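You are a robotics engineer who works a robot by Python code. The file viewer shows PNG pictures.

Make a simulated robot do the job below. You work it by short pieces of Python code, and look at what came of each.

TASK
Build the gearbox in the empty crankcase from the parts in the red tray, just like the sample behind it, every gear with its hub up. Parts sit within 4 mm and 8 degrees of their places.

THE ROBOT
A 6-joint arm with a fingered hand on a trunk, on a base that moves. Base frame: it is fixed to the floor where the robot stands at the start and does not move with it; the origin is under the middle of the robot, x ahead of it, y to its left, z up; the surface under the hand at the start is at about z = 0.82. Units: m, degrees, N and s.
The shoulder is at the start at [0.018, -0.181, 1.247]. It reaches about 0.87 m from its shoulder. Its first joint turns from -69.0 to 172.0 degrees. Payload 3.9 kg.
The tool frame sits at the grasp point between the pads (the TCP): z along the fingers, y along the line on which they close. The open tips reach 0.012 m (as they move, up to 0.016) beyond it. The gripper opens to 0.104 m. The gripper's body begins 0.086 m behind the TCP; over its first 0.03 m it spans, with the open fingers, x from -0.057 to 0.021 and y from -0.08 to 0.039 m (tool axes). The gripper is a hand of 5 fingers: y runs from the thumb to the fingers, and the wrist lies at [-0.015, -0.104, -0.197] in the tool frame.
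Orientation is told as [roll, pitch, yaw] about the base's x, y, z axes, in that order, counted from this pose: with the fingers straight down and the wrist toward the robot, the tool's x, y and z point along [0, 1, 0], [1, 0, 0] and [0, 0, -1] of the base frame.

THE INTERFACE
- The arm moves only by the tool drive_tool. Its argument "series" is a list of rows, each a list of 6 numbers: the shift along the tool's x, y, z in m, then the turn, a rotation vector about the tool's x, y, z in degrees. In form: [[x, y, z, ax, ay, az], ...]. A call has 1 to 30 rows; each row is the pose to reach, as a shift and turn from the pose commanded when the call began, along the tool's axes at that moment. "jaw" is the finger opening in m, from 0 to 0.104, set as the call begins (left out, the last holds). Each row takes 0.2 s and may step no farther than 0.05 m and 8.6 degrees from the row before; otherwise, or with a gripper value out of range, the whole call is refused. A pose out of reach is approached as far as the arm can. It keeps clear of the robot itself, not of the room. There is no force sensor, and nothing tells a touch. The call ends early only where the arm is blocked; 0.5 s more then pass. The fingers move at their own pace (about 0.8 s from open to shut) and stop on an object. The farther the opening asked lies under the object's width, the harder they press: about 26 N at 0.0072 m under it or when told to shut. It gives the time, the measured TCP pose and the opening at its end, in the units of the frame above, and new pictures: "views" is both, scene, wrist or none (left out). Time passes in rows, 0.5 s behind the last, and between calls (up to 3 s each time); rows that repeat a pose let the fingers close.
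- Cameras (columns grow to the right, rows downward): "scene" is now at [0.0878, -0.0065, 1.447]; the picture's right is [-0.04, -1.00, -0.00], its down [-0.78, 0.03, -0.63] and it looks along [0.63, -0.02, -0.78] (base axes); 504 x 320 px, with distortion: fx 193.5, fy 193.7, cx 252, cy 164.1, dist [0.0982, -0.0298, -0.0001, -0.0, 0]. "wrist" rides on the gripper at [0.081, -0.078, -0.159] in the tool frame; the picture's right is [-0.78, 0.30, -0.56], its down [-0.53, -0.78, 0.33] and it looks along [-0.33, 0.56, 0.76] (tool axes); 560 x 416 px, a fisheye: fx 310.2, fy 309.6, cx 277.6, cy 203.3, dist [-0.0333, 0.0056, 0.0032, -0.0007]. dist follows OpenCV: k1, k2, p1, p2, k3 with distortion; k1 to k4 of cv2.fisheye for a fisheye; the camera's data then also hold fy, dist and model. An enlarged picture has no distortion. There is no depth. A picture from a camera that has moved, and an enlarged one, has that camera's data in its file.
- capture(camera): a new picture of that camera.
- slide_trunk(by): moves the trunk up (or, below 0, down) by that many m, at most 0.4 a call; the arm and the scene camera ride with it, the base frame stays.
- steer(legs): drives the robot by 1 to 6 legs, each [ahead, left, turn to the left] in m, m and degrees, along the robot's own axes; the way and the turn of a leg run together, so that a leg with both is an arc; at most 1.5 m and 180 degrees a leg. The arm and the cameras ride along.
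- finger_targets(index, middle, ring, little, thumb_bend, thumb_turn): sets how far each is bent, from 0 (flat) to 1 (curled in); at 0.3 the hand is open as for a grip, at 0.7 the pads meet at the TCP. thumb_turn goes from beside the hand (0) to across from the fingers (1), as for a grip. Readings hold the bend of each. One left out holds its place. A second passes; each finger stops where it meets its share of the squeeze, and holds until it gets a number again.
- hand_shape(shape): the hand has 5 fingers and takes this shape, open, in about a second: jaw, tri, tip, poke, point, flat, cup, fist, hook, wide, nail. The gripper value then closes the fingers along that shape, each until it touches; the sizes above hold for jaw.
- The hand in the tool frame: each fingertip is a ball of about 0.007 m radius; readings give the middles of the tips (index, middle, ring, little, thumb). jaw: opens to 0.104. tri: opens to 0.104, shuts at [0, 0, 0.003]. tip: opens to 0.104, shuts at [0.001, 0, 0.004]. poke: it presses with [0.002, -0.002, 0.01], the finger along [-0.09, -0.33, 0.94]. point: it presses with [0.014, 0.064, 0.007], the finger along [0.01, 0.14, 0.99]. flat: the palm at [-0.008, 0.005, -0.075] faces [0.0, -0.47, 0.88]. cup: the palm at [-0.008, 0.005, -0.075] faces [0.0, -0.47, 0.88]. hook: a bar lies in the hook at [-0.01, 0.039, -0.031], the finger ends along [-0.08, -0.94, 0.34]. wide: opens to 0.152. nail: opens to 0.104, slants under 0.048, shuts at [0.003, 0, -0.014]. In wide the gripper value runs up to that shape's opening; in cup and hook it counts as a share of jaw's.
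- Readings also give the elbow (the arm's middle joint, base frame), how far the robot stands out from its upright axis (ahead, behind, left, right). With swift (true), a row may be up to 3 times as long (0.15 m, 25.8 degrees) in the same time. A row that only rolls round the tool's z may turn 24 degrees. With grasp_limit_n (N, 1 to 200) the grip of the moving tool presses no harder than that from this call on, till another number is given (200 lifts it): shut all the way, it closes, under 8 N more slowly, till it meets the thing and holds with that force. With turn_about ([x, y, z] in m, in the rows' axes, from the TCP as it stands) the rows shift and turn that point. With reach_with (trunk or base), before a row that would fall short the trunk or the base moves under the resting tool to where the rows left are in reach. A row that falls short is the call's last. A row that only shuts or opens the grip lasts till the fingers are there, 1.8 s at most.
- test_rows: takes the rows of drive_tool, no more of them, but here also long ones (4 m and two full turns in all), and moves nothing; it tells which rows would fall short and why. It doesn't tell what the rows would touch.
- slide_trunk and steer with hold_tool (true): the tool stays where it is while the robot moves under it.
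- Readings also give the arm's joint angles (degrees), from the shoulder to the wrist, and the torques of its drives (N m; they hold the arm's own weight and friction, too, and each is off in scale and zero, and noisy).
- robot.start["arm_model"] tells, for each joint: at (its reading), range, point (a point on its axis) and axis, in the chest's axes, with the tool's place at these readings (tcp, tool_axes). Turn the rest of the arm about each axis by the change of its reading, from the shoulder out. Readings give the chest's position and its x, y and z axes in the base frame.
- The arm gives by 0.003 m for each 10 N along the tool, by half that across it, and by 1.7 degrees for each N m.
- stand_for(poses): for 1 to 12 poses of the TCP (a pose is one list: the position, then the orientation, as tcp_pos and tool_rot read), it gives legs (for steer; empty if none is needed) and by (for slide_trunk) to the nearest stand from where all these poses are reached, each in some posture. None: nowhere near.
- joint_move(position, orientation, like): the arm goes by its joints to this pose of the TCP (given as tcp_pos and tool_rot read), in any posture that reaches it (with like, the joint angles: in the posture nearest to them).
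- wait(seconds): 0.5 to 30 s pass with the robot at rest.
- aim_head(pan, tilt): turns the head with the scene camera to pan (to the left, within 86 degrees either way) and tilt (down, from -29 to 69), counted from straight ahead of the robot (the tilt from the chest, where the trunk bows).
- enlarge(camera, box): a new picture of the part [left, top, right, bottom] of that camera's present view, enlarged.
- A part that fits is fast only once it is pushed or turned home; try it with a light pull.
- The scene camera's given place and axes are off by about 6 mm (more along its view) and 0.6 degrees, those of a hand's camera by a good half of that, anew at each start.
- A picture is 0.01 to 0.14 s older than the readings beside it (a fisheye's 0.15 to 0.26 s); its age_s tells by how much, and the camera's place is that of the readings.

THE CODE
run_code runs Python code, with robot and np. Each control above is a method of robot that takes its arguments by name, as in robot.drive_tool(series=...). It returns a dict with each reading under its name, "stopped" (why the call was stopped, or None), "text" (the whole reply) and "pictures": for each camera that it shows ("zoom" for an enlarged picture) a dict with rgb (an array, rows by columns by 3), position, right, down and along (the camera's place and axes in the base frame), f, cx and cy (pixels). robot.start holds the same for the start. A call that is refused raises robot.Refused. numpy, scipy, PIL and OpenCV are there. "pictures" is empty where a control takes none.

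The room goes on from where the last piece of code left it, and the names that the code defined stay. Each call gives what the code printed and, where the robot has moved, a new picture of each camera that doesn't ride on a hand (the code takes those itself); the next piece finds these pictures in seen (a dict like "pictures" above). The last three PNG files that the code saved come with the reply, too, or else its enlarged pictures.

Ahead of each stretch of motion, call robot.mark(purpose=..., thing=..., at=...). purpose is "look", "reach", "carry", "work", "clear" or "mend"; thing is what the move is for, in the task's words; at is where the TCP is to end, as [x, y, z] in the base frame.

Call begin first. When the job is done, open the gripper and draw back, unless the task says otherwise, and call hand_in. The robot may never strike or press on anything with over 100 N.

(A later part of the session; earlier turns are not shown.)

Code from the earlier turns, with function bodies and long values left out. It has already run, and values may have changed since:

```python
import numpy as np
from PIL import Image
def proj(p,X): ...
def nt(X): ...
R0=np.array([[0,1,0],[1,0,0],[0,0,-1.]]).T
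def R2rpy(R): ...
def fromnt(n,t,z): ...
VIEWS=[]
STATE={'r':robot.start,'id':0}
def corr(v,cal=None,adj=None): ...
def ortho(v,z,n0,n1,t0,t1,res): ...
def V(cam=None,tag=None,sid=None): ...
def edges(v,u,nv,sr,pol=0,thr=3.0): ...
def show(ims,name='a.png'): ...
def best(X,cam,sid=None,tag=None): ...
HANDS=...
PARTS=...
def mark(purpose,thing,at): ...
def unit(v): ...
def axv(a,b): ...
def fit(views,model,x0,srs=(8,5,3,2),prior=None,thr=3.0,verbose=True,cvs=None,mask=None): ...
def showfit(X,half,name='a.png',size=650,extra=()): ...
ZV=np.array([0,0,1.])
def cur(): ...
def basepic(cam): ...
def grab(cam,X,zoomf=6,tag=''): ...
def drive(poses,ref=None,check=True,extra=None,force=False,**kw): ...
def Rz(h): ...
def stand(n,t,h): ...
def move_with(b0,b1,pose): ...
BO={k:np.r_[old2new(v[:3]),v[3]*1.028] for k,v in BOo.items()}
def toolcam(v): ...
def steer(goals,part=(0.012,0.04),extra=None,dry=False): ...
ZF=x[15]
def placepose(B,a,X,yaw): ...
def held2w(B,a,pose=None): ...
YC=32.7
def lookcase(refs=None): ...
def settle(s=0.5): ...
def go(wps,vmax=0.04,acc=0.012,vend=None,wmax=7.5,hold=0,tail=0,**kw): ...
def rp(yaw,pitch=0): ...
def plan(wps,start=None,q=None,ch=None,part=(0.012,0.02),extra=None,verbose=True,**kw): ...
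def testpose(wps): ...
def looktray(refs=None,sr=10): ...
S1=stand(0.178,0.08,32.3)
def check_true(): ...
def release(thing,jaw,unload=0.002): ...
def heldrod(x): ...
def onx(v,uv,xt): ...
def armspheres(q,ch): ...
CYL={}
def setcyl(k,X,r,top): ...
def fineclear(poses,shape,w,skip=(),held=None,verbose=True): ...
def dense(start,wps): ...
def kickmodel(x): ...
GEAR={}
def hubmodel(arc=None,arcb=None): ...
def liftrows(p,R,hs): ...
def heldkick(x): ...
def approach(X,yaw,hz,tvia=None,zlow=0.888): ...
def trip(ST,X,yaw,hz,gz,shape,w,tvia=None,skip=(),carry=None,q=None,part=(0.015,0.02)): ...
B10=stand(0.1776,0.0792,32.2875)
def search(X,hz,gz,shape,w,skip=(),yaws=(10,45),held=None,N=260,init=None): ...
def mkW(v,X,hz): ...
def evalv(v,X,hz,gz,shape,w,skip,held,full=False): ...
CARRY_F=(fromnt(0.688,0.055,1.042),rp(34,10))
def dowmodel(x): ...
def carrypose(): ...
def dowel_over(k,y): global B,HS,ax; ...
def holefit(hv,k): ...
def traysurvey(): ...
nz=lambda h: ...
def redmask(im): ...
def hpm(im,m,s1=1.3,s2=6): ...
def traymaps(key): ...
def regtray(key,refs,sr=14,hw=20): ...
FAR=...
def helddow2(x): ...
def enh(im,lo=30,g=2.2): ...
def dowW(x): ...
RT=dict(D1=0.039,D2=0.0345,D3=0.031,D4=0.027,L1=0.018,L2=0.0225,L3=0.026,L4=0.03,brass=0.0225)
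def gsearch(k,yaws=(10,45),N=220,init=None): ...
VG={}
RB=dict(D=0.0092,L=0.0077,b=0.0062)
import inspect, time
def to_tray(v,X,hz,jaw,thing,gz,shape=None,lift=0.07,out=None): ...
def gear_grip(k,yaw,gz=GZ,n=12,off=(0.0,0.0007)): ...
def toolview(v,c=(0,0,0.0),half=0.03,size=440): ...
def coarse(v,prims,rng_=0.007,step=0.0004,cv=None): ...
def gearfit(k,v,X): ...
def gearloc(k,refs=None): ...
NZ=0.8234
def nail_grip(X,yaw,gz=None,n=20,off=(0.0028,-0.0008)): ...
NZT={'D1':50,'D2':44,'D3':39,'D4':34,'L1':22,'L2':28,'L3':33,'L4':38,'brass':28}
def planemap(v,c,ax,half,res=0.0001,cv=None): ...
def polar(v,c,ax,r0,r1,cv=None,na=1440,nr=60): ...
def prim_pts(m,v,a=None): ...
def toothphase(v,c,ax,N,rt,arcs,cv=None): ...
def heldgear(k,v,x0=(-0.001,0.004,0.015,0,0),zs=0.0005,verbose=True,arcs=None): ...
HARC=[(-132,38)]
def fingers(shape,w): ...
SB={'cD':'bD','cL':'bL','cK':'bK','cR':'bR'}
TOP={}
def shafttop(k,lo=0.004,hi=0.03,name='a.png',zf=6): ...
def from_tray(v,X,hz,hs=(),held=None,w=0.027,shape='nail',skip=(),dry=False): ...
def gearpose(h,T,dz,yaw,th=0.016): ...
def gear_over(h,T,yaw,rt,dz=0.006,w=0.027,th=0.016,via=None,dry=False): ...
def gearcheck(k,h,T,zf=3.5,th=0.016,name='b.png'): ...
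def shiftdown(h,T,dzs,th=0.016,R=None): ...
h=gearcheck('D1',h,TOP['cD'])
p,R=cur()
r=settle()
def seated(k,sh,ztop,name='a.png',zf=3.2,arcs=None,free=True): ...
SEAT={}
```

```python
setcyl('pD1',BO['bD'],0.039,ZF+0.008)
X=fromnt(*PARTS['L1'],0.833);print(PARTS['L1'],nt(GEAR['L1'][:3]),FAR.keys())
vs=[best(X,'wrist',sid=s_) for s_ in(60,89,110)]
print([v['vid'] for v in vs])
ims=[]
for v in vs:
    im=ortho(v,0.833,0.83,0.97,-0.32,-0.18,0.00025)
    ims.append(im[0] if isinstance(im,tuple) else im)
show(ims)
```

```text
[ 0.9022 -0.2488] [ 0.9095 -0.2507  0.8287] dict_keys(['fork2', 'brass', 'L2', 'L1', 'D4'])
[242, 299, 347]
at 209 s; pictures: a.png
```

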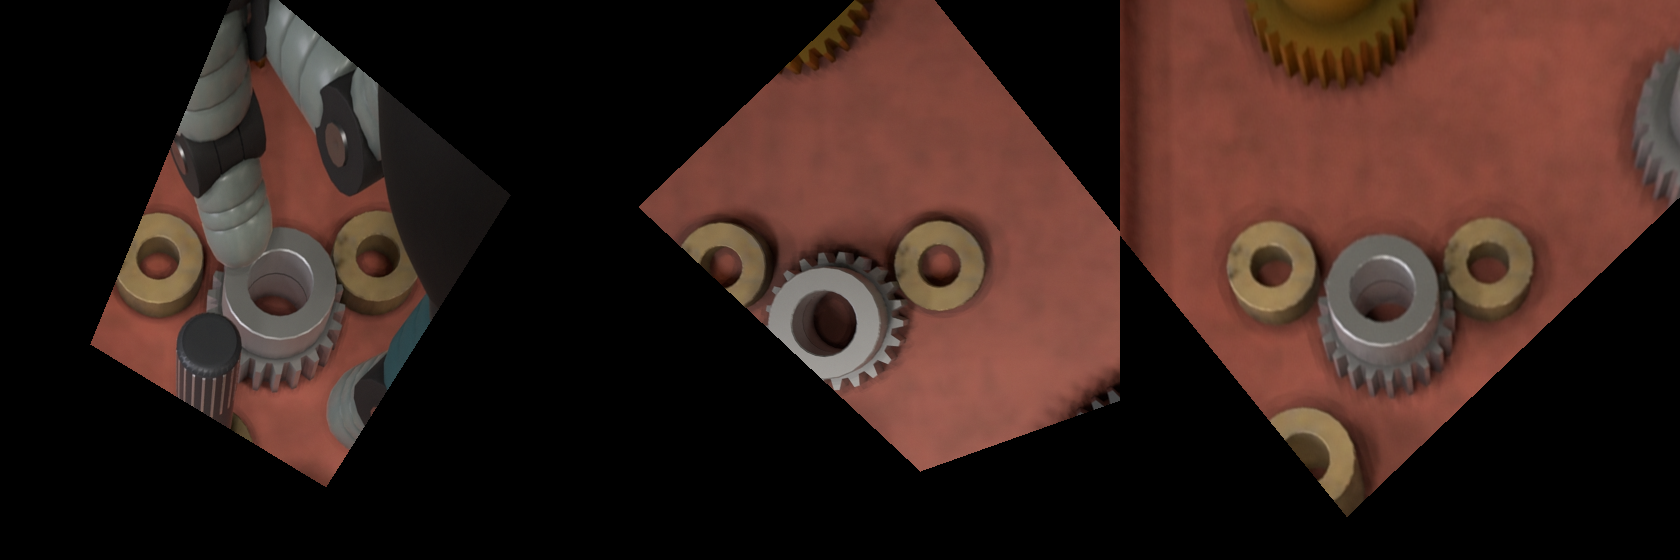

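```python
vs=[VIEWS[299],VIEWS[347]]
x=fit(vs,lambda x:[('c',x[:3],0.0134,ZV,[(100,260)],0),('c',x[:3],0.0077,ZV,None,0)],fromnt(0.890,-0.2475,0.8403),srs=(12,8,5,3),thr=1.5);print('L1',nt(x));GEAR['L1']=np.r_[x[:2],0.8403];PARTS['L1']=nt(x)[:2]
setcyl('L1',x,0.018,0.833);setcyl('L1h',x,0.0135,0.8405)
for i,(n_,t_) in enumerate([(0.904,-0.219),(0.904,-0.274)]):
    y=fit(vs,lambda x:[('c',x[:3],x[3],ZV,[(100,260)],0),('c',x[:3],x[4],ZV,None,0)],[*fromnt(n_,t_,0.833),0.011,0.005],srs=(10,6,3),thr=1.5,prior=lambda x:[(x[3]-0.011)/0.001,(x[4]-0.0052)/0.0005]);print('ring',nt(y[:3]),y[3:]);setcyl('ring%d'%i,y,y[3],y[2])
print({k:nt(np.array([c[0],c[1],c[3]])).round(3).tolist()+[c[2]] for k,c in CYL.items() if k.startswith('st')})
def gsearch(k,yaws=(10,45),N=220,init=None):
    X=fromnt(*PARTS[k],0.8405)
    v=search(X,0.850,NZ,'nail',0.036,(k,k+'h'),yaws,held=[[0.004,0,0.003,RT[k]]],N=N,init=init)
    R=rp(v['yaw']);p=np.r_[X[:2],NZ]-R@np.array([0.0028,-0.0008,0]);fineclear([(p+[0,0,0.002],R)],'nail',0.036,skip=(k,k+'h'));VG[k]=v;return v
t0=time.time();v=gsearch('L1',(20,40),init=dict(VG['D1'],yaw=28));print(time.time()-t0)
```

```text
fit [(0, 0, 1, -0.36, 1.0), (0, 1, 18, 1.67, 0.17), (1, 0, 17, 0.23, 0.29), (1, 1, 50, -0.7, 0.56)] sd [0.04 0.04 0.08]
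L1 [ 0.891  -0.2482  0.8432]
   fit [(0, 0, 1, -4.04, 0.0), (0, 1, 23, 0.34, 0.43), (1, 0, 9, 0.03, 0.56), (1, 1, 50, -0.2, 0.66)] sd [0.04 0.05 0.08 0.07 0.03]
ring [ 0.9024 -0.2203  0.8359] [0.0102 0.0061]
   fit [(0, 0, 10, 0.0, 0.3), (0, 1, 24, -0.07, 0.46), (1, 0, 46, 0.09, 0.39), (1, 1, 56, 0.06, 0.41)] sd [0.02 0.03 0.08 0.05 0.02]
ring [ 0.9031 -0.275   0.8331] [0.0121 0.0041]
{'st0': [0.618, -0.23, 0.841, 0.016], 'st1': [0.678, -0.23, 0.841, 0.016], 'st2': [0.738, -0.23, 0.841, 0.016], 'st3': [0.798, -0.23, 0.841, 0.016], 'st4': [0.858, -0.23, 0.841, 0.016]}
{'n': 0.18, 't': -0.08, 'h': 23.598, 'yaw': 20.0, 'n1': 0.725, 't1': -0.23, 'z1': 0.96, 'y1': 17.389, 'p1': 0.931, 't2': -0.284} 
   score 0.31 m 0.44 clear (0.028, 'wr', 'shelf', 8) lim 9.2 cond 0.075 q [ 43.   9.   0.  55.   8. -59.  -2.] fine {'drum': (0.0063, 'held', 18), 'st4': (0.0062, 'held', 32), 'ring0': (0.0111, 'held', 32), 'ring1': (0.0143, 'held', 32)}
   fine {'st4': (-0.0001, 'thumb', 0), 'ring0': (0.0107, 'index', 0)}
16.888734340667725
at 209 s; pictures: none, as the robot has not moved
```

```python
print(HANDS)
c=CYL['st4'];CYL['st4']=(c[0],c[1],0.013,0.841)
def bodyclear(poses,k='drum'):
    cx,cy,r_,top=CYL[k];g_=np.array([(x_,y_,z_) for x_ in(-0.058,-0.04,-0.02,0,0.022) for y_,z_ in((-0.068,-0.07),(-0.08,-0.086),(-0.06,-0.086),(-0.03,-0.086),(0,-0.086),(0.04,-0.086),(-0.1,-0.116),(-0.12,-0.15))]);b=9
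    for p_,R_ in poses:
        X=g_@R_.T+p_;b=min(b,np.hypot(np.maximum(np.hypot(X[:,0]-cx,X[:,1]-cy)-r_,0),np.maximum(X[:,2]-top,0)).min())
    return round(b,4)
def gsearch(k,yaws=(10,45),N=220,init=None):
    X=fromnt(*PARTS[k],0.8405)
    v=search(X,0.858,NZ,'nail',0.036,(k,k+'h'),yaws,held=[[0.004,0,0.003,RT[k]]],N=N,init=init)
    R=rp(v['yaw']);p=np.r_[X[:2],NZ]-R@np.array([0.0028,-0.0008,0]);fineclear([(p+[0,0,0.002],R)],'nail',0.036,skip=(k,k+'h'));VG[k]=v
    if 'drum' in CYL: print('   body-drum',bodyclear(dense(move_with(B10,stand(v['n'],v['t'],v['h']),CARRY_F),mkW(v,X,0.858)+[(p,R)])))
    return v
v=gsearch('L1',(33,42),N=300,init=dict(VG['L1'],yaw=35,t1=-0.27,t2=-0.3,y1=28))
```

```text
[[ 0.081 -0.078 -0.162  0.028]
 [ 0.045 -0.085 -0.165  0.025]
 [-0.015 -0.071 -0.153  0.045]
 [-0.015 -0.04  -0.115  0.042]
 [-0.018  0.    -0.095  0.03 ]
 [-0.035  0.    -0.095  0.025]
 [ 0.    -0.05  -0.075  0.02 ]
 [ 0.     0.03  -0.06   0.015]
 [-0.04   0.03  -0.06   0.015]]
{'n': 0.18, 't': -0.08, 'h': 23.429, 'yaw': 33.0, 'n1': 0.73, 't1': -0.247, 'z1': 0.96, 'y1': 21.944, 'p1': 0.0, 't2': -0.291} 
   score 0.86 m 1.0 clear (0.025, 'wr', 'shelf', 9) lim 8.5 cond 0.073 q [ 45.  11.   0.  52.  20. -60. -19.] fine {'drum': (0.0145, 'held', 19), 'st4': (0.0145, 'held', 32)}
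   fine {'ring0': (0.0053, 'index', 0), 'st4': (0.009, 'thumb', 0)}
   body-drum 0.0183
at 209 s; pictures: none, as the robot has not moved
```

```python
def fetch(k,thing,lift=0.05,w=0.036,out=None,shape=None,hz=0.858):
    v=VG[k];X=GEAR[k][:3] if k in GEAR else fromnt(*PARTS[k],0.8403);p,R=cur()
    out=out or [(p+[0,0,lift],R,0.03)];W=out+[carrypose()]
    fc=fineclear(dense(cur(),W),STATE['r']['shape'],STATE['r']['grip_width']);print(testpose(W))
    Xh=X-rp(v['yaw'])@np.array([0.0028,-0.0008,0])
    to_tray(v,Xh,hz,w,thing,NZ,shape=shape,out=out)
fetch('L1','smallest light gear')
x=gearloc('L1')
v=V('wrist','pick',STATE['id'])[-1];c=x[:3]-[0,0,0.0078];print(toothphase(v,c,ZV,None,RT['L1'],[(-100,100)]))
Image.fromarray(enh(polar(v,c,ZV,0.012,0.020,nr=81)[::-1],10,1.5)).resize((1440,243)).save('b.png')
```

```text
fine {'cD': (0.0056, 'middle', 0)}
('OK', [26, -6, 0, 132, -5, -109, -5])
rows 11 err 0.0 clear (0.05, 'fore', 'stack', 5) lim 6.2 step 15.5 cond 0.069 qend [  26.   -6.    0.  132.   -5. -109.   -5.]
t 212.0 nt [0.69   0.0551 1.0444] rot [0.3, -10.1, 34.0] w 0.036 q [26.5, -6.3, 0.0, 131.5, -4.7, -108.9, -5.0] stop None
   read-cmd [ 1.8 -1.5  2.4] fk-cmd [2.  0.2 2.3] [ 0.24 -0.14  0.02] tq [15.52, -1.22, -0.53, 2.38, -0.52, 0.74, -0.11]
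legs [[-0.043, -0.154, -8.923]] clear (0.041, 'hand', 'shelf') part (0.026, 'card') nmax 0.182 tcp end [ 0.6819 -0.1811  1.0454]
t 214.4 nt [ 0.6838 -0.179   1.0429] rot [0.2, -10.0, 25.3] w 0.036 q [26.6, -6.3, 0.0, 131.3, -4.7, -109.0, -4.9] stop None
   base 0.1806 -0.0805 23.81094597440251 miss [ 0.7 -0.3  0.4] read-cmd [0.5 0.2 0.9] fk-cmd [2.2 0.3 2.4] [ -0.     -10.      25.5211]
rows 12 err 0.0 clear (0.024, 'wr', 'shelf', 8) lim 7.3 step 11.1 cond 0.071 qend [ 45.  13.   0.  58.  20. -66. -17.]
t 217.2 nt [ 0.8949 -0.2508  0.8589] rot [0.4, 0.0, 33.1] w 0.036 q [44.9, 12.6, 0.0, 59.0, 19.9, -67.1, -16.7] stop None
   read-cmd [2.1 0.2 0.9] fk-cmd [2.5 1.5 1.5] [0.25 0.19 0.02] tq [22.22, 1.88, -0.44, 5.07, -0.86, 0.71, -0.07]
('scene', 0) 63 [-2.8236  0.9663]
('wrist', 0) 58 [-2.6388  0.6734]
('wrist', 89) 66 [-2.8929  0.6564]
('wrist', 110) 36 [-2.3298  0.6398]
('wrist', 147) [-0.71 -1.04 -0.83] [ 0.148 -0.171  0.243] med 0.16
   rebase [-0.88  2.03  0.28] [ 0.32  0.08 -0.05]
   fit [(0, 0, 23, -0.01, 0.83), (1, 0, 23, 0.17, 0.96), (2, 0, 72, -0.0, 0.99)] sd [0.02 0.01 0.02 0.01 0.01]
L1 [ 0.8982 -0.2471  0.8403] [0.0134 0.0077]
[(np.float64(4.4), 24), (np.float64(3.83), 20), (np.float64(3.68), 19), (np.float64(3.0), 25)]
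at 218 s; pictures: scene, a.png, b.png
```

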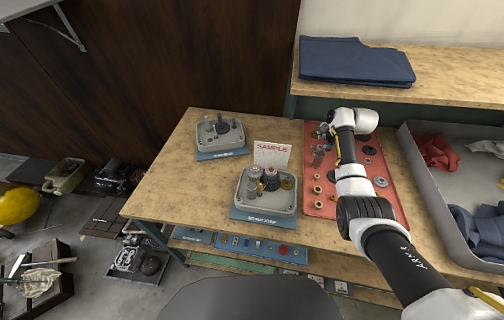

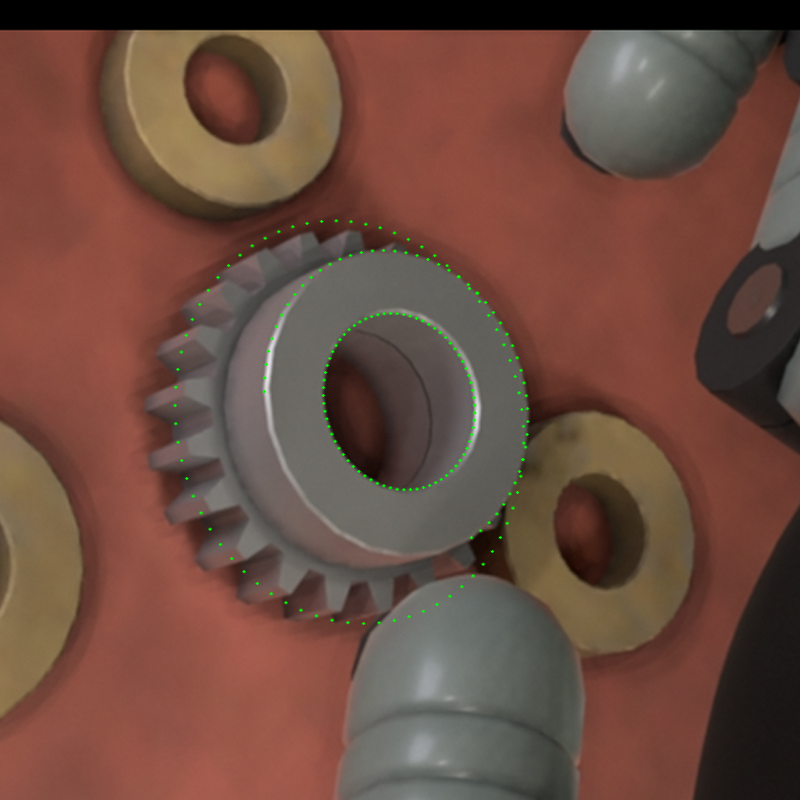

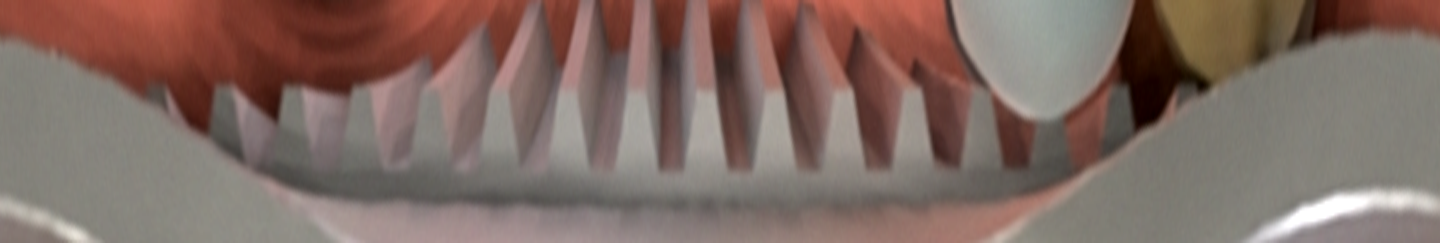

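```python
NZT['L1']=21;RT['L1']=0.01705
d=GEAR['L1'][:2]-np.array(CYL['L1'][:2])
for k in('ring0','ring1'): c=CYL[k];CYL[k]=(c[0]+d[0],c[1]+d[1],0.011,0.834)
def pick(k,thing,dest,gz=None,n=20,arcs=None,zf=4,off=(0.0028,-0.0008)):
    r=nail_grip(GEAR[k],VG[k]['yaw'],gz,n,off);r=settle();ft=np.array(r['fingertips']);print('   squeezed',r['grip_width'],np.linalg.norm(ft[0]-ft[4]).round(4),r['joint torques'][0])
    assert 0.017<r['grip_width']<0.027
    mark('carry',thing,dest);p,R=cur()
    r=drive(liftrows(p,R,(0.002,0.006,0.012,0.020)),check=False);r=settle();print('   lifted',r['grip_width'],np.array(r['fingertips'])[[0,4]].tolist(),r['joint torques'][0])
    hv=grab('wrist',held2w([0,0.004,0.011],ZV)[0],zf,'hand');Image.fromarray(hv['rgb']).save('a.png')
    assert r['grip_width']>0.016
    for kk in(k,k+'h'): CYL.pop(kk,None)
    h=heldgear(k,hv,arcs=arcs);showfit(h[:3],max(RT[k]+0.006,0.03),'a.png',900);return h
ARC={'L1':[(-95,25)]}
h=pick('L1','smallest light gear',BO['bL'][:3]+[0,0,0.05],gz=0.8243,n=15,arcs=ARC['L1'],zf=5)
```

```text
rows 5 err 0.0 clear (0.042, 'fe', 'shelf', 0) lim 34.9 step 3.9 cond 0.07 qend [ 47.  12.   0.  49.  20. -60. -20.]
t 219.7 nt [ 0.9008 -0.2515  0.8255] rot [0.0, 0.1, 33.0] w 0.036 q [47.0, 12.1, 0.0, 49.5, 20.1, -60.0, -19.7] stop None
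   read-cmd [ 1.2 -2.   1.2] fk-cmd [ 4.3 -2.5  3.1] [-0.16 -0.07 -0.01] tq [23.15, 2.73, -0.57, 4.99, -0.8, 0.51, -0.06]
t 221.2 nt [ 0.9009 -0.2532  0.8275] rot [0.0, 0.1, 33.0] w 0.0193 q [47.0, 12.1, 0.0, 49.5, 20.1, -60.1, -19.7] stop None
   read-cmd [ 1.6 -3.6  3.2] fk-cmd [ 3.6 -2.7  3.3] [-0.18 -0.    0.01] tq [22.82, 2.27, -0.52, 4.42, -0.62, 0.52, -0.08]
   tips [[0.0029, 0.0175, -0.0133], [-0.0082, -0.0038, -0.0538], [0.0028, -0.0181, -0.0156]] [0.72, 0.97, 0.99, 1.0, 0.5, 1.0]
   squeezed 0.0192 0.0357 22.8
t 223.0 nt [ 0.9    -0.2527  0.8451] rot [0.0, 0.2, 33.0] w 0.0191 q [46.7, 12.2, 0.0, 53.5, 19.5, -63.6, -18.3] stop None
   read-cmd [ 0.6 -3.3  0.8] fk-cmd [ 3.1 -1.   2.1] [-0.25  0.01  0.01] tq [23.53, 2.29, -0.44, 5.46, -0.91, 0.61, -0.03]
   lifted 0.0191 [[0.0029, 0.0175, -0.0133], [0.0029, -0.0194, -0.0145]] 23.64
   fit [(0, 0, 13, 0.92, 0.31), (1, 0, 70, -0.13, 0.49), (2, 0, 25, 0.01, 0.92), (3, 0, 17, 0.24, 0.35)] sd [0.1  0.09 0.2  2.46 2.38 2.73]
   in hand (y,x,up) [-1.22  7.42 14.49] tilt [-1.55  1.17] phase -1.54
at 223 s; pictures: scene, a.png
```

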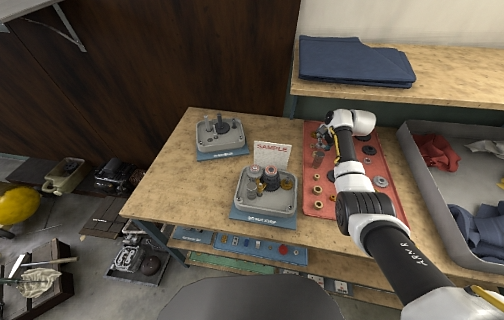

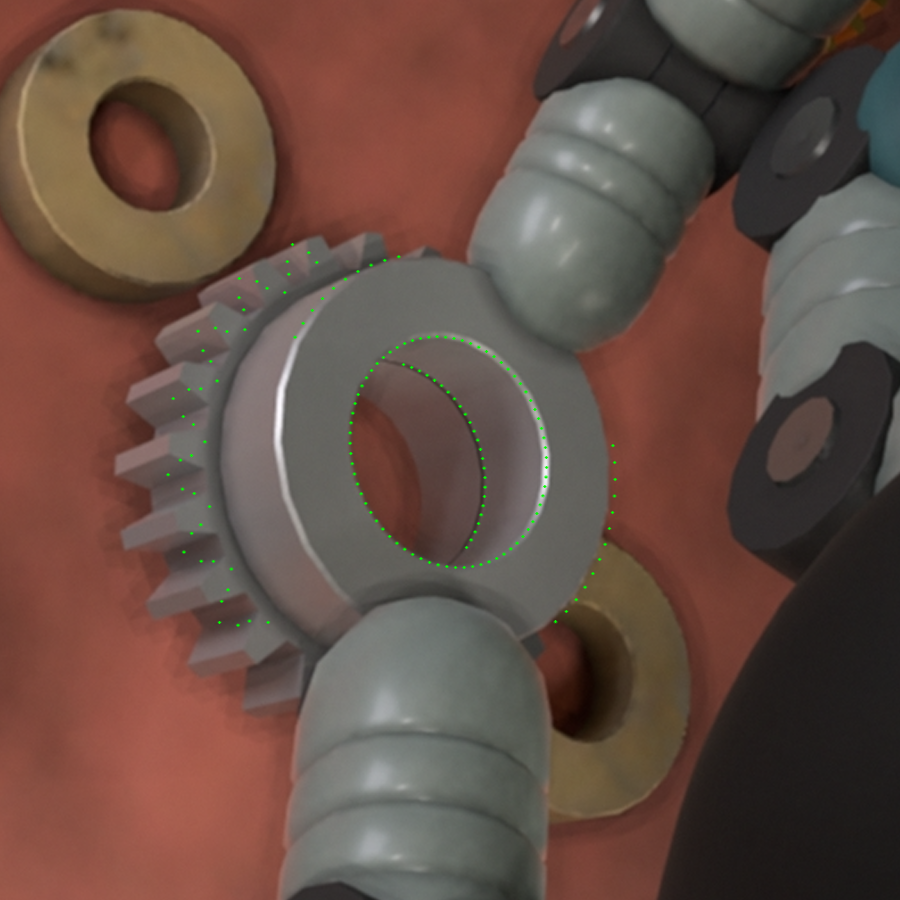

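```python
def escore(v,cv,m,sr=1.0):
    a,P1,P2,C_=prim_pts(m,cv);u=proj(cv,P1);tg=proj(cv,P2)-u;nv=np.c_[tg[:,1],-tg[:,0]];nv/=np.linalg.norm(nv,axis=1)[:,None]
    e,ok,bb=edges(v,u,nv,sr+0.5,0,0.5);return (np.sqrt(np.minimum(bb,10))*ok).mean()
def phasesearch(v,cv,c,ax,k,arcs):
    N=NZT[k];phs=np.arange(24)/24*2*np.pi/N;sc=[escore(v,cv,('t',c,ax,N,RT[k],p_,arcs,0)) for p_ in phs];i=int(np.argmax(sc));return phs[i],sc[i]
def heldgear(k,v,x0=(-0.001,0.004,0.0142,0,0),zs=0.0005,verbose=True,arcs=None):
    rb=RB[k[0]];arcs=arcs or ARC.get(k,HARC)
    def m1(x):
        c=x[:3];ax=axv(x[3],x[4])
        return [('c',c,0.0134,ax,[(-95,-60),(105,160)],0),('c',c,rb,ax,[(-180,175)],0),('c',c-ax*0.0078,rb,ax,[(120,240)],0)]
    x0=np.array(x0,float);tc=toolcam(v);x0[:3]+=coarse(v,m1(x0)[:2],0.005,cv=tc)
    pr=lambda x:[(x[2]-x0[2])/zs];res=[]
    for dt in(-0.05,0,0.05):
        x=fit([v],m1,x0+[0,0,0,0,dt],srs=(5,3,2),thr=1.0,cvs=[tc],prior=pr,verbose=False)
        for dy in(-0.04,0,0.04):
            ax=axv(x[3],x[4]+dy);ph,sc=phasesearch(v,tc,x[:3]-ax*0.0078,ax,k,arcs);res.append((sc,np.r_[x[:4],x[4]+dy,ph]))
    m2=lambda x:m1(x)+[('t',x[:3]-axv(*x[3:5])*0.0078,axv(*x[3:5]),NZT[k],RT[k],x[5],arcs,0)]
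    out=[]
    for sc,x in sorted(res,key=lambda a:-a[0])[:3]:
        x=fit([v],m2,x,srs=(4,3,2),thr=1.0,cvs=[tc],prior=pr,verbose=False);out.append((sum(escore(v,tc,m,0.5)*w_ for m,w_ in zip(m2(x),(1,2,0.5,2))),x))
    x=fit([v],m2,max(out,key=lambda a:a[0])[1],srs=(2,),thr=1.0,cvs=[tc],prior=pr,verbose=verbose)
    if verbose: print('   in hand (y,x,up)',(x[:3]*1000).round(2),'tilt',np.degrees(x[3:5]).round(2),'phase',np.degrees(x[5]).round(2))
    return x
hv=V('wrist','hand',STATE['id'])[-1];t0=time.time();h=heldgear('L1',hv);print(time.time()-t0);showfit(h[:3],0.03,'a.png',900)
```

```text
fit [(0, 0, 14, 0.53, 0.57), (1, 0, 59, 0.18, 0.75), (2, 0, 25, -0.21, 0.84), (3, 0, 41, 0.13, 0.71)] sd [0.07 0.06 0.14 2.3  2.43 2.06]
   in hand (y,x,up) [-0.61  6.88 13.25] tilt [-1.89  1.3 ] phase 8.89
2.067850351333618
at 223 s; pictures: a.png
```

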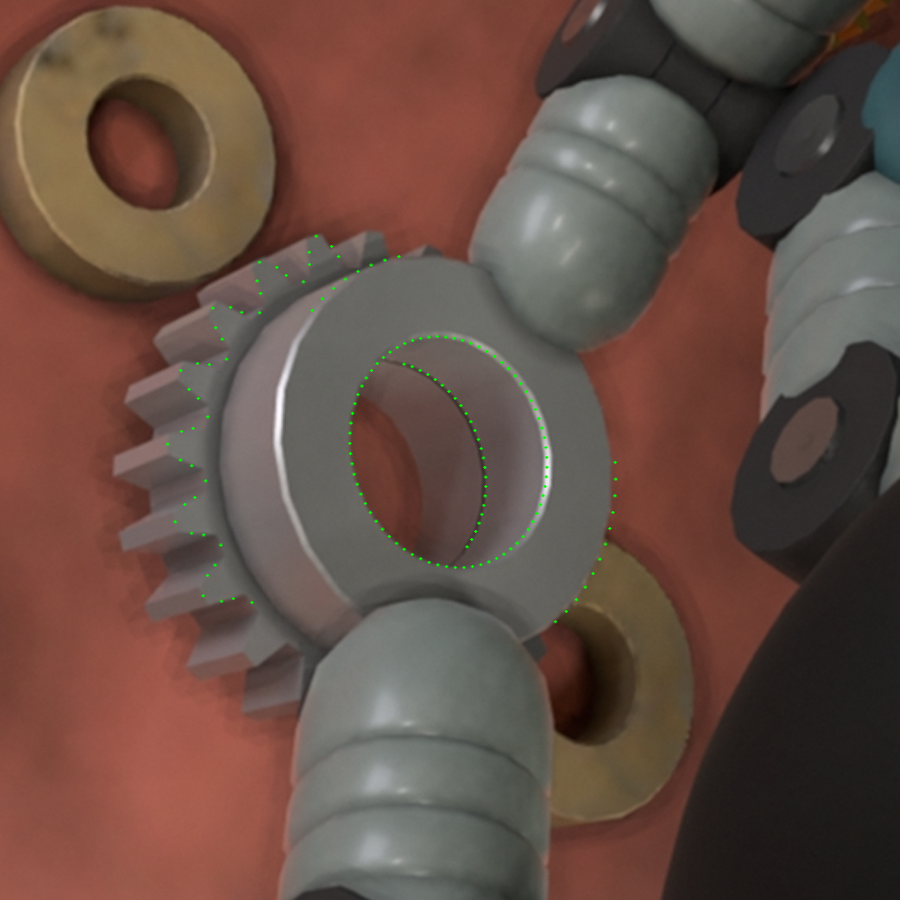

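```python
def tocase(k,h,sh,hz=0.866,zf=4):
    r=from_tray(VG[k],GEAR[k][:3],hz,held=[[h[1],h[0],0.004,RT[k]]]);assert r['grip_width']>0.015
    r=steer([S1],part=(0.01,RT[k]));r=settle();print(r['grip_width']);assert r['grip_width']>0.015
    lookcase();T=shafttop(sh)
    hv=grab('wrist',held2w(h[:3],ZV)[0]-[0,0,0.004],zf,'hand');h=heldgear(k,hv,x0=h[:5]);showfit(h[:3],max(RT[k]+0.006,0.03),'b.png',700);return h
h=tocase('L1',h,'cL',zf=5)
def meshyaw(kL,h,kD,yaw0=YC):
    """hand yaw near yaw0 at which the held gear's teeth fall between those of its mate"""
    bL,bD=BO['bL'],BO['bD'];al=np.arctan2(bL[1]-bD[1],bL[0]-bD[0]);PD=2*np.pi/NZT[kD];PL=2*np.pi/NZT[kL]
    f=((SEAT[kD][3]-al)/PD)%1
    want=al+np.pi-(f+0.5)*PL
    d=(want-h[5]-np.radians(yaw0)+PL/2)%PL-PL/2;return yaw0+np.degrees(d)
print(meshyaw('L1',h,'D1'))
```

```text
fine {'ring0': (0.0103, 'held', 0), 'st4': (0.0115, 'held', 0), 'ring1': (0.0116, 'held', 0), 'drum': (0.0135, 'held', 38)}
rows 12 err 0.0 clear (0.022, 'fe', 'shelf', 2) lim 6.3 step 11.9 cond 0.069 qend [  26.   -6.    0.  132.   -5. -109.   -5.]
t 227.0 nt [ 0.686  -0.182   1.0429] rot [0.0, -9.9, 25.7] w 0.0187 q [26.6, -5.3, 0.0, 131.2, -4.0, -108.9, -4.6] stop None
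   read-cmd [ 2.5 -1.9  0.9] fk-cmd [ 3.1 -1.1  2.9] [-0.17 -0.15 -0.  ] tq [14.96, -1.08, -0.13, 2.46, -0.54, 0.99, -0.11]
legs [[0.044, 0.153, 8.486]] clear (0.038, 'hand', 'shelf') part (0.028, 'card') nmax 0.182 tcp end [0.692  0.0545 1.0459]
t 229.1 nt [0.6946 0.0512 1.0433] rot [-0.2, -9.8, 34.0] w 0.0187 q [26.6, -5.2, 0.0, 131.2, -3.9, -108.9, -4.5] stop None
   base 0.1786 0.0785 32.202147746640925 miss [ 0.9 -1.3 -0.1] read-cmd [ 3.  -0.6  1.3] fk-cmd [ 3.5 -0.8  2.4] [ -0.     -10.      33.9124]
0.0187
('wrist', 155) ('scene', 0) 326 [ 1.653  -1.7452]
('wrist', 155) ('wrist', 8) 308 [ 1.6221 -1.7299]
('wrist', 155) [1.67 0.64 0.69] [ 0.064  0.078 -0.04 ] med 0.056
   rebase [ 1.59 -1.33  0.49] [-0.01 -0.1   0.03]
   fit [(0, 0, 33, 0.09, 1.0), (1, 0, 27, 0.11, 0.85)] sd [0.06 0.05]
   top cL -bore [-0.05  0.17 76.5 ] change [-0.05  0.17  0.  ]
   fit [(0, 0, 18, 0.19, 0.89), (1, 0, 71, -0.11, 0.93), (2, 0, 25, -0.02, 0.72), (3, 0, 34, 0.22, 0.74)] sd [0.06 0.06 0.11 2.26 2.05 1.95]
   in hand (y,x,up) [-0.08  6.87 13.08] tilt [-0.16  0.98] phase 9.31
32.39966102313462
at 230 s; pictures: scene, a.png, b.png
```

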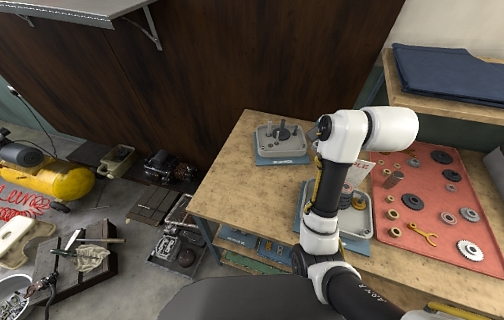

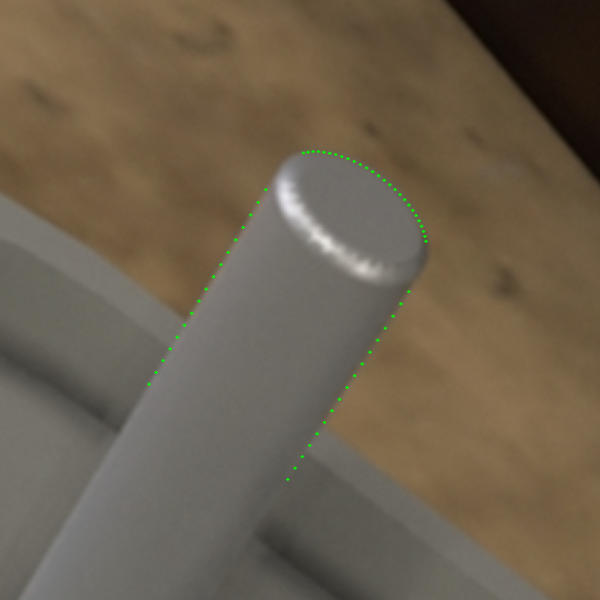

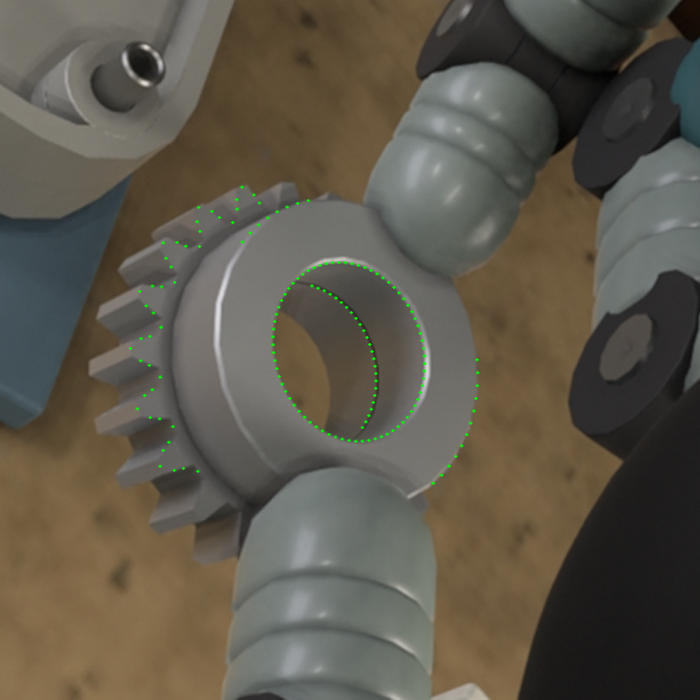

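```python
mark('carry','smallest light gear',TOP['cL'])
r=gear_over(h,TOP['cL'],meshyaw('L1',h,'D1'),RT['L1'],dz=0.005);print(r['grip_width'])
h=gearcheck('L1',h,TOP['cL'],zf=5)
Image.fromarray(basepic('wrist')['rgb']).resize((1120,832)).save('c.png')
x=seated('D1','cD',0.016,arcs=[(-100,60)])
print(meshyaw('L1',h,'D1'),R2rpy(cur()[1]))
for dz in(-0.024,-0.028,-0.032,-0.036,-0.04): fineclear(shiftdown(h,TOP['cL'],(dz,)),'nail',0.036)
```

```text
fine {'cL': (0.004, 'held', 72)}
rows 12 err 0.0 clear (0.07, 'fore', 'stack', 3) part (0.041, 'card', 0) lim 7.6 step 10.8 cond 0.074 q [ 59. -12.   0.  46. -11. -67.   9.]
rows 12 err 0.0 clear (0.07, 'fore', 'stack', 3) lim 7.6 step 10.8 cond 0.074 qend [ 59. -12.   0.  46. -11. -67.   9.]
t 232.4 nt [0.8878 0.2344 0.9507] rot [0.9, 0.3, 32.7] w 0.0186 q [59.1, -11.8, 0.0, 47.1, -11.0, -68.2, 8.3] stop None
   read-cmd [0.2 0.3 0.1] fk-cmd [1.2 0.7 1. ] [-0.27 -0.22  0.3 ] tq [25.64, -1.87, -0.46, 5.38, -1.23, 0.72, -0.08]
0.0186
('wrist', 157) ('scene', 0) 179 [1.7269 1.7532]
('wrist', 157) ('wrist', 8) 271 [1.6943 1.5684]
('wrist', 157) [-1.19  1.73 -0.98] [ 0.111  0.103 -0.314] med 0.057
   rebase [-1.52 -0.9  -0.12] [-0.16 -0.15  0.27]
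   fit [(0, 0, 18, 0.43, 0.61), (1, 0, 70, -0.06, 0.97), (2, 0, 20, -0.02, 0.7), (3, 0, 40, 0.08, 0.85)] sd [0.06 0.05 0.11 2.3  2.37 2.08]
   in hand (y,x,up) [ 0.24  6.83 12.91] tilt [0.42 1.24] phase 9.24
   bottom-top [-1.35 -0.93  4.69] tilt [0.19 0.7 ]
   fit [(0, 0, 14, 0.3, 0.5), (1, 0, 95, -0.09, 0.75)] sd [0.08 0.06 0.17 1.35]
   seated D1 xy [-0.17 -0.26] hub top above floor 16.16 phase 0.81
31.84004375771219 [ 0.7554  0.1215 32.6669]
   fine {'cL': (0.0051, 'middle', 0), 'cR': (0.0108, 'thumb', 0), 'cD': (0.0127, 'ring', 0)}
   fine {'cL': (0.0024, 'middle', 0), 'cR': (0.0092, 'thumb', 0), 'cD': (0.0095, 'little', 0)}
   fine {'cL': (0.0008, 'middle', 0), 'cD': (0.0055, 'little', 0), 'cR': (0.0083, 'thumb', 0)}
   fine {'cL': (0.0006, 'middle', 0), 'cD': (0.0015, 'little', 0), 'cR': (0.0082, 'thumb', 0)}
   fine {'cD': (-0.0025, 'little', 0), 'cL': (0.0006, 'middle', 0), 'cR': (0.0082, 'thumb', 0)}
at 233 s; pictures: scene, b.png, c.png, a.png
```

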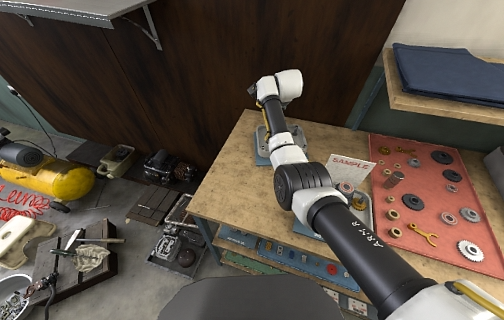

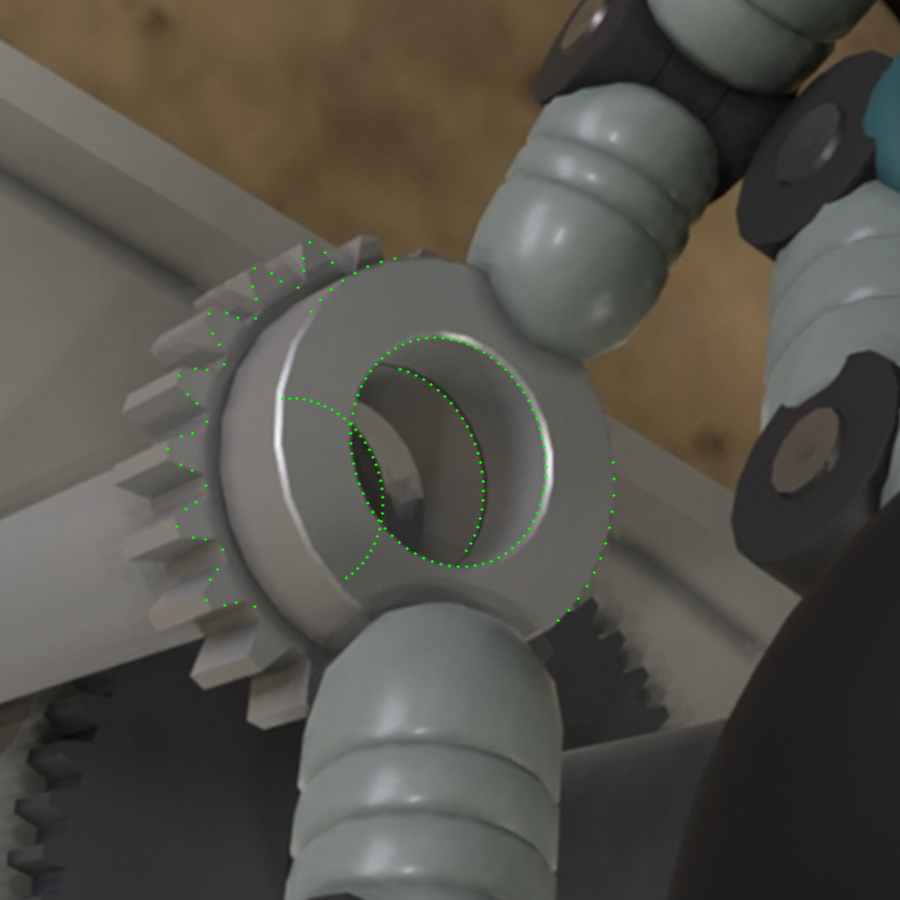

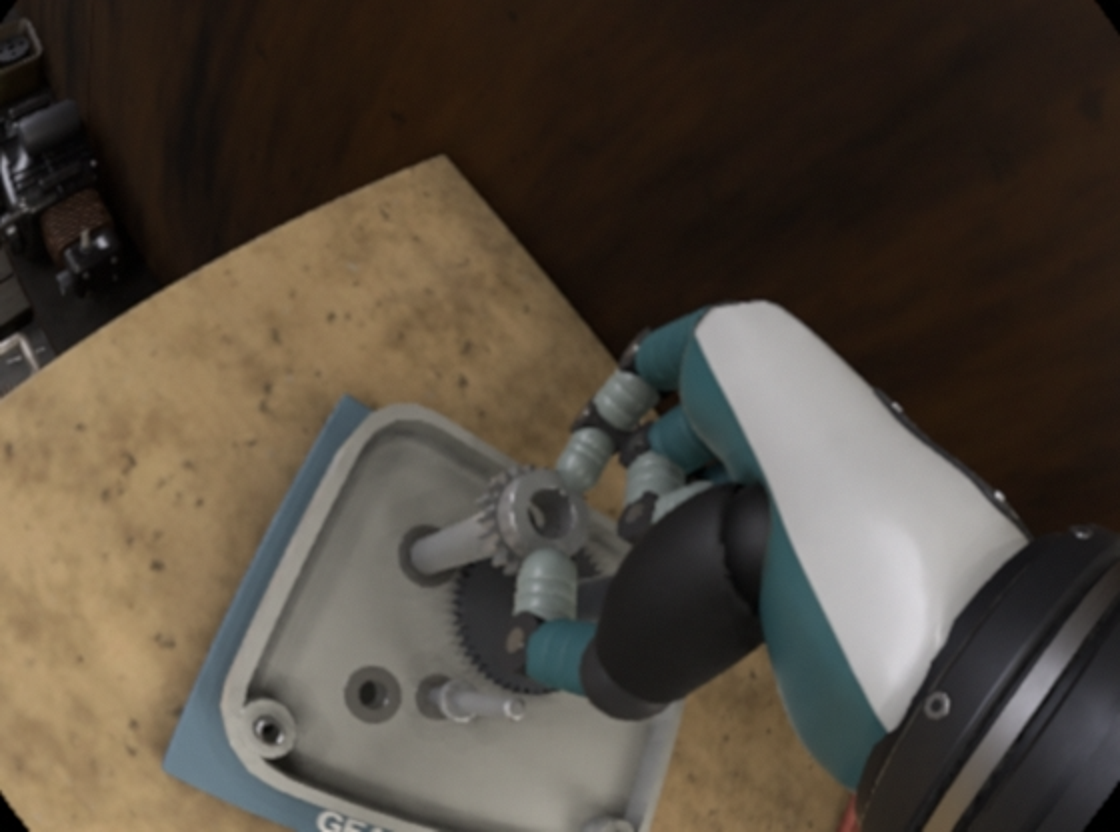

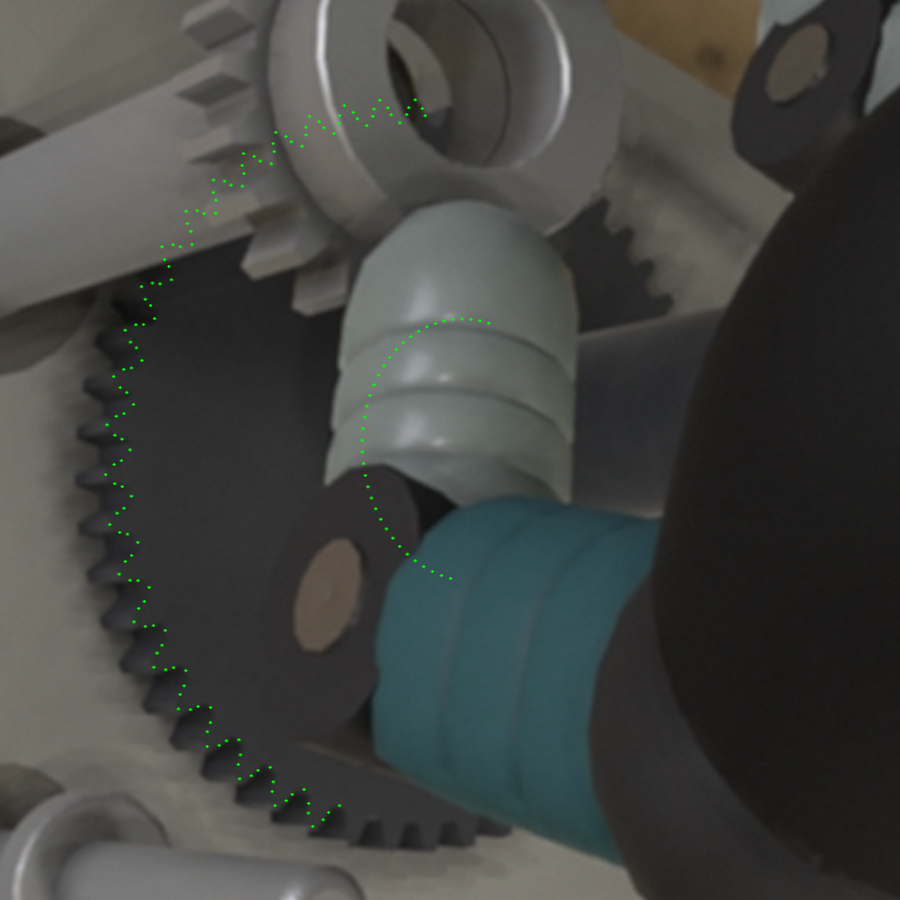

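```python
def thread(k,h,sh,thing,depth,yaw=None,th=0.016,jaw=0.038):
    T=TOP[sh];R=cur()[1]
    if yaw is not None: R=Rz(yaw-R2rpy(R)[2])@R
    t0=STATE['r']['joint torques'][0]
    r=drive(shiftdown(h,T,(0.003,0.0005,-0.0025,-0.006),th,R));dt=r['joint torques'][0]-t0;print('   torque change',round(dt,2))
    if dt<-2.2: settle();print('BLOCKED');return False
    n=max(1,int(np.ceil((depth-0.006)/0.008)));r=drive(shiftdown(h,T,-np.linspace(0.006,depth,n+1)[1:],th,R));dt=r['joint torques'][0]-t0;print('   torque change',round(dt,2))
    p,R=cur();mark('clear',thing,p+[0,0,0.04])
    r=drive([(p,R)]*2,check=False,jaw=jaw);r=settle();lookcase();return True
def seated(k,sh,ztop,name='a.png',zf=3.2,arcs=None,harc=(-110,70)):
    b=BO[SB[sh]][:3];X=b+[0,0,ztop];v=grab('wrist',X-[0,0,0.004],zf,'seat');arcs=arcs or [(-110,40)];cv=corr(v)
    m1=lambda x:[('c',x[:3],0.0134,ZV,[harc],0)]
    bs=None
    for dz in np.arange(-0.003,0.0101,0.0005):
        ph,sc=phasesearch(v,cv,X+[0,0,dz-0.0078],ZV,k,arcs);sc+=0.5*escore(v,cv,m1(X+[0,0,dz])[0])
        if bs is None or sc>bs[0]: bs=(sc,dz,ph)
    m2=lambda x:m1(x)+[('t',x[:3]-[0,0,0.0078],ZV,NZT[k],RT[k],x[3],arcs,0)]
    x=fit([v],m2,[*(X+[0,0,bs[1]]),bs[2]],srs=(3,2,2),thr=1.0,prior=lambda x:(x[:2]-b[:2])/0.0002)
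    print('   seated',k,'xy',((x[:2]-b[:2])*1000).round(2),'hub top above floor',round((x[2]-ZF)*1000,2),'phase',np.degrees(x[3]).round(2));showfit(x[:3]-[0,0,0.004],max(RT[k]+0.01,0.035),name,900);SEAT[k]=x;return x
if thread('L1',h,'cL','smallest light gear',0.029,yaw=31.9): x=seated('L1','cL',0.016,zf=4,arcs=[(-90,90)])
```

```text
rows 4 err 0.0 clear (0.095, 'hand', 'case', 3) lim 11.3 step 0.9 cond 0.075 qend [ 58. -12.   0.  46. -11. -66.   9.]
t 234.4 nt [0.8902 0.2354 0.9391] rot [0.9, 0.4, 31.7] w 0.0186 q [59.1, -11.8, 0.0, 44.7, -11.8, -66.1, 9.9] stop None
   read-cmd [ 2.5  1.9 -0.7] fk-cmd [ 2.5  1.4 -0.1] [-0.16  0.11 -0.23] tq [26.1, -1.65, -0.49, 5.5, -1.11, 0.66, -0.12]
   torque change 0.0
rows 3 err 0.0 clear (0.072, 'hand', 'case', 2) lim 11.4 step 1.2 cond 0.07 qend [ 58. -11.   0.  43. -12. -63.  10.]
t 235.4 nt [0.8895 0.2334 0.9174] rot [0.9, 0.4, 31.7] w 0.0186 q [58.1, -11.6, 0.0, 42.3, -11.9, -62.7, 10.3] stop None
   read-cmd [ 2.2 -0.2  0.6] fk-cmd [2.2 1.3 0. ] [-0.09  0.13 -0.16] tq [25.87, -2.07, -0.73, 5.55, -1.29, 0.79, -0.04]
   torque change -0.23
t 236.9 nt [0.8893 0.2336 0.9178] rot [0.9, 0.4, 31.7] w 0.0384 q [58.1, -11.6, 0.0, 42.3, -11.9, -62.7, 10.3] stop None
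   read-cmd [ 2.  -0.1  1. ] fk-cmd [2.  1.2 0.2] [-0.09  0.13 -0.16] tq [25.63, -1.81, -0.44, 4.97, -1.2, 0.7, -0.1]
('wrist', 161) ('scene', 0) 64 [ 0.3202 -0.423 ]
('wrist', 161) ('wrist', 8) 129 [ 0.3649 -0.2343]
('wrist', 161) [ 0.29 -0.34 -0.06] [-0.152  0.014  0.19 ] med 0.058
   rebase [-0.03 -0.24  0.19] [ 0.01  0.07 -0.23]
   fit [(0, 0, 34, -0.03, 0.85), (1, 0, 59, -0.12, 0.93)] sd [0.08 0.03 0.18 1.74]
   seated L1 xy [-0.05  0.01] hub top above floor 16.11 phase 15.06
at 237 s; pictures: scene, a.png
```

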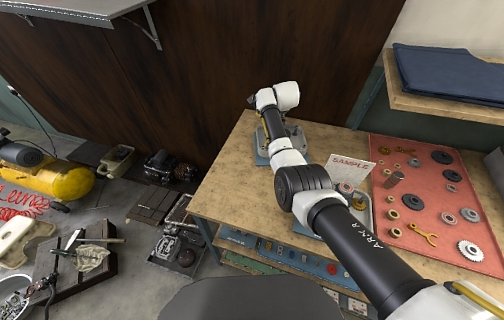

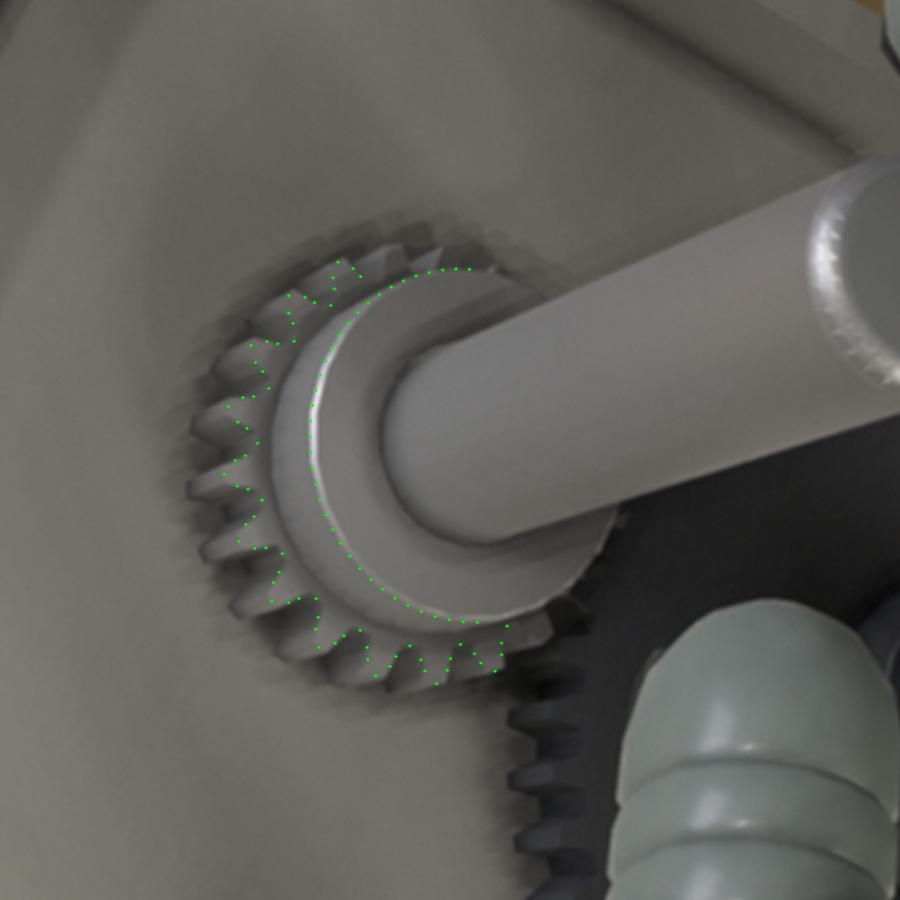

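```python
setcyl('pL1',BO['bL'],0.017,ZF+0.008)
def prelocate(k,v,rng_=0.012,name='a.png'):
    X=fromnt(*PARTS[k],0.8403);rb=RB[k[0]]
    model=lambda x:[('c',x[:3],x[3],ZV,[(100,260)],0),('c',x[:3],x[4],ZV,None,0)]
    X=X+coarse(v,model([*X,0.0134,rb]),rng_,0.0005)
    x=fit([v],model,[*X,0.0134,rb],srs=(5,3,2),thr=1.2,prior=lambda x:[(x[2]-0.8403)/0.00005,(x[3]-0.0134)/0.001,(x[4]-rb)/0.001]);print(k,nt(x[:3]),x[3:])
    showfit(x[:3],RT[k]+0.012,name,600,extra=[('c',x[:3]-[0,0,0.0078],RT[k],ZV,None,0)]);GEAR[k]=x;PARTS[k]=nt(x[:3])[:2]
    setcyl(k,x,RT[k],0.833);setcyl(k+'h',x,0.0135,0.8405);return x
print(FAR['brass']['vid'] if isinstance(FAR['brass'],dict) else FAR['brass'])
x=prelocate('brass',best(fromnt(*PARTS['brass'],0.84),'wrist',sid=147))
x=prelocate('brass',FAR['brass'],name='b.png')
Image.fromarray(enh(polar(FAR['brass'],x[:3]-[0,0,0.0078],ZV,0.016,0.024,nr=81)[::-1],10,1.5)).resize((1440,243)).save('c.png')
v=gsearch('brass',(15,50),N=400,init=dict(VG['L1'],yaw=33,h=45,t=-0.15))
```

```text
297
   fit [(0, 0, 19, 0.17, 0.37), (1, 0, 46, -0.0, 0.61)] sd [0.08 0.05 0.02 0.11 0.04]
brass [ 0.9756 -0.2359  0.8403] [0.0132 0.0063]
   fit [(0, 0, 33, 0.02, 1.0), (1, 0, 72, -0.0, 0.85)] sd [0.02 0.03 0.02 0.02 0.02]
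brass [ 0.9833 -0.2328  0.8403] [0.0133 0.0063]
{'n': 0.18, 't': -0.161, 'h': 41.67, 'yaw': 15.0, 'n1': 0.73, 't1': -0.2, 'z1': 0.958, 'y1': 17.86, 'p1': 4.892, 't2': -0.259} 
   score -0.19 m 0.0 clear (0.02, 'wr', 'shelf', 10) lim 9.2 cond 0.023 q [ 57.  19.   0.  23.   2. -44.  14.] fine {'drum': (0.0, 'held', 21)}
   fine {'ring0': (0.0149, 'thumb', 0)}
   body-drum 0.0474
at 237 s; pictures: a.png, b.png, c.png
```

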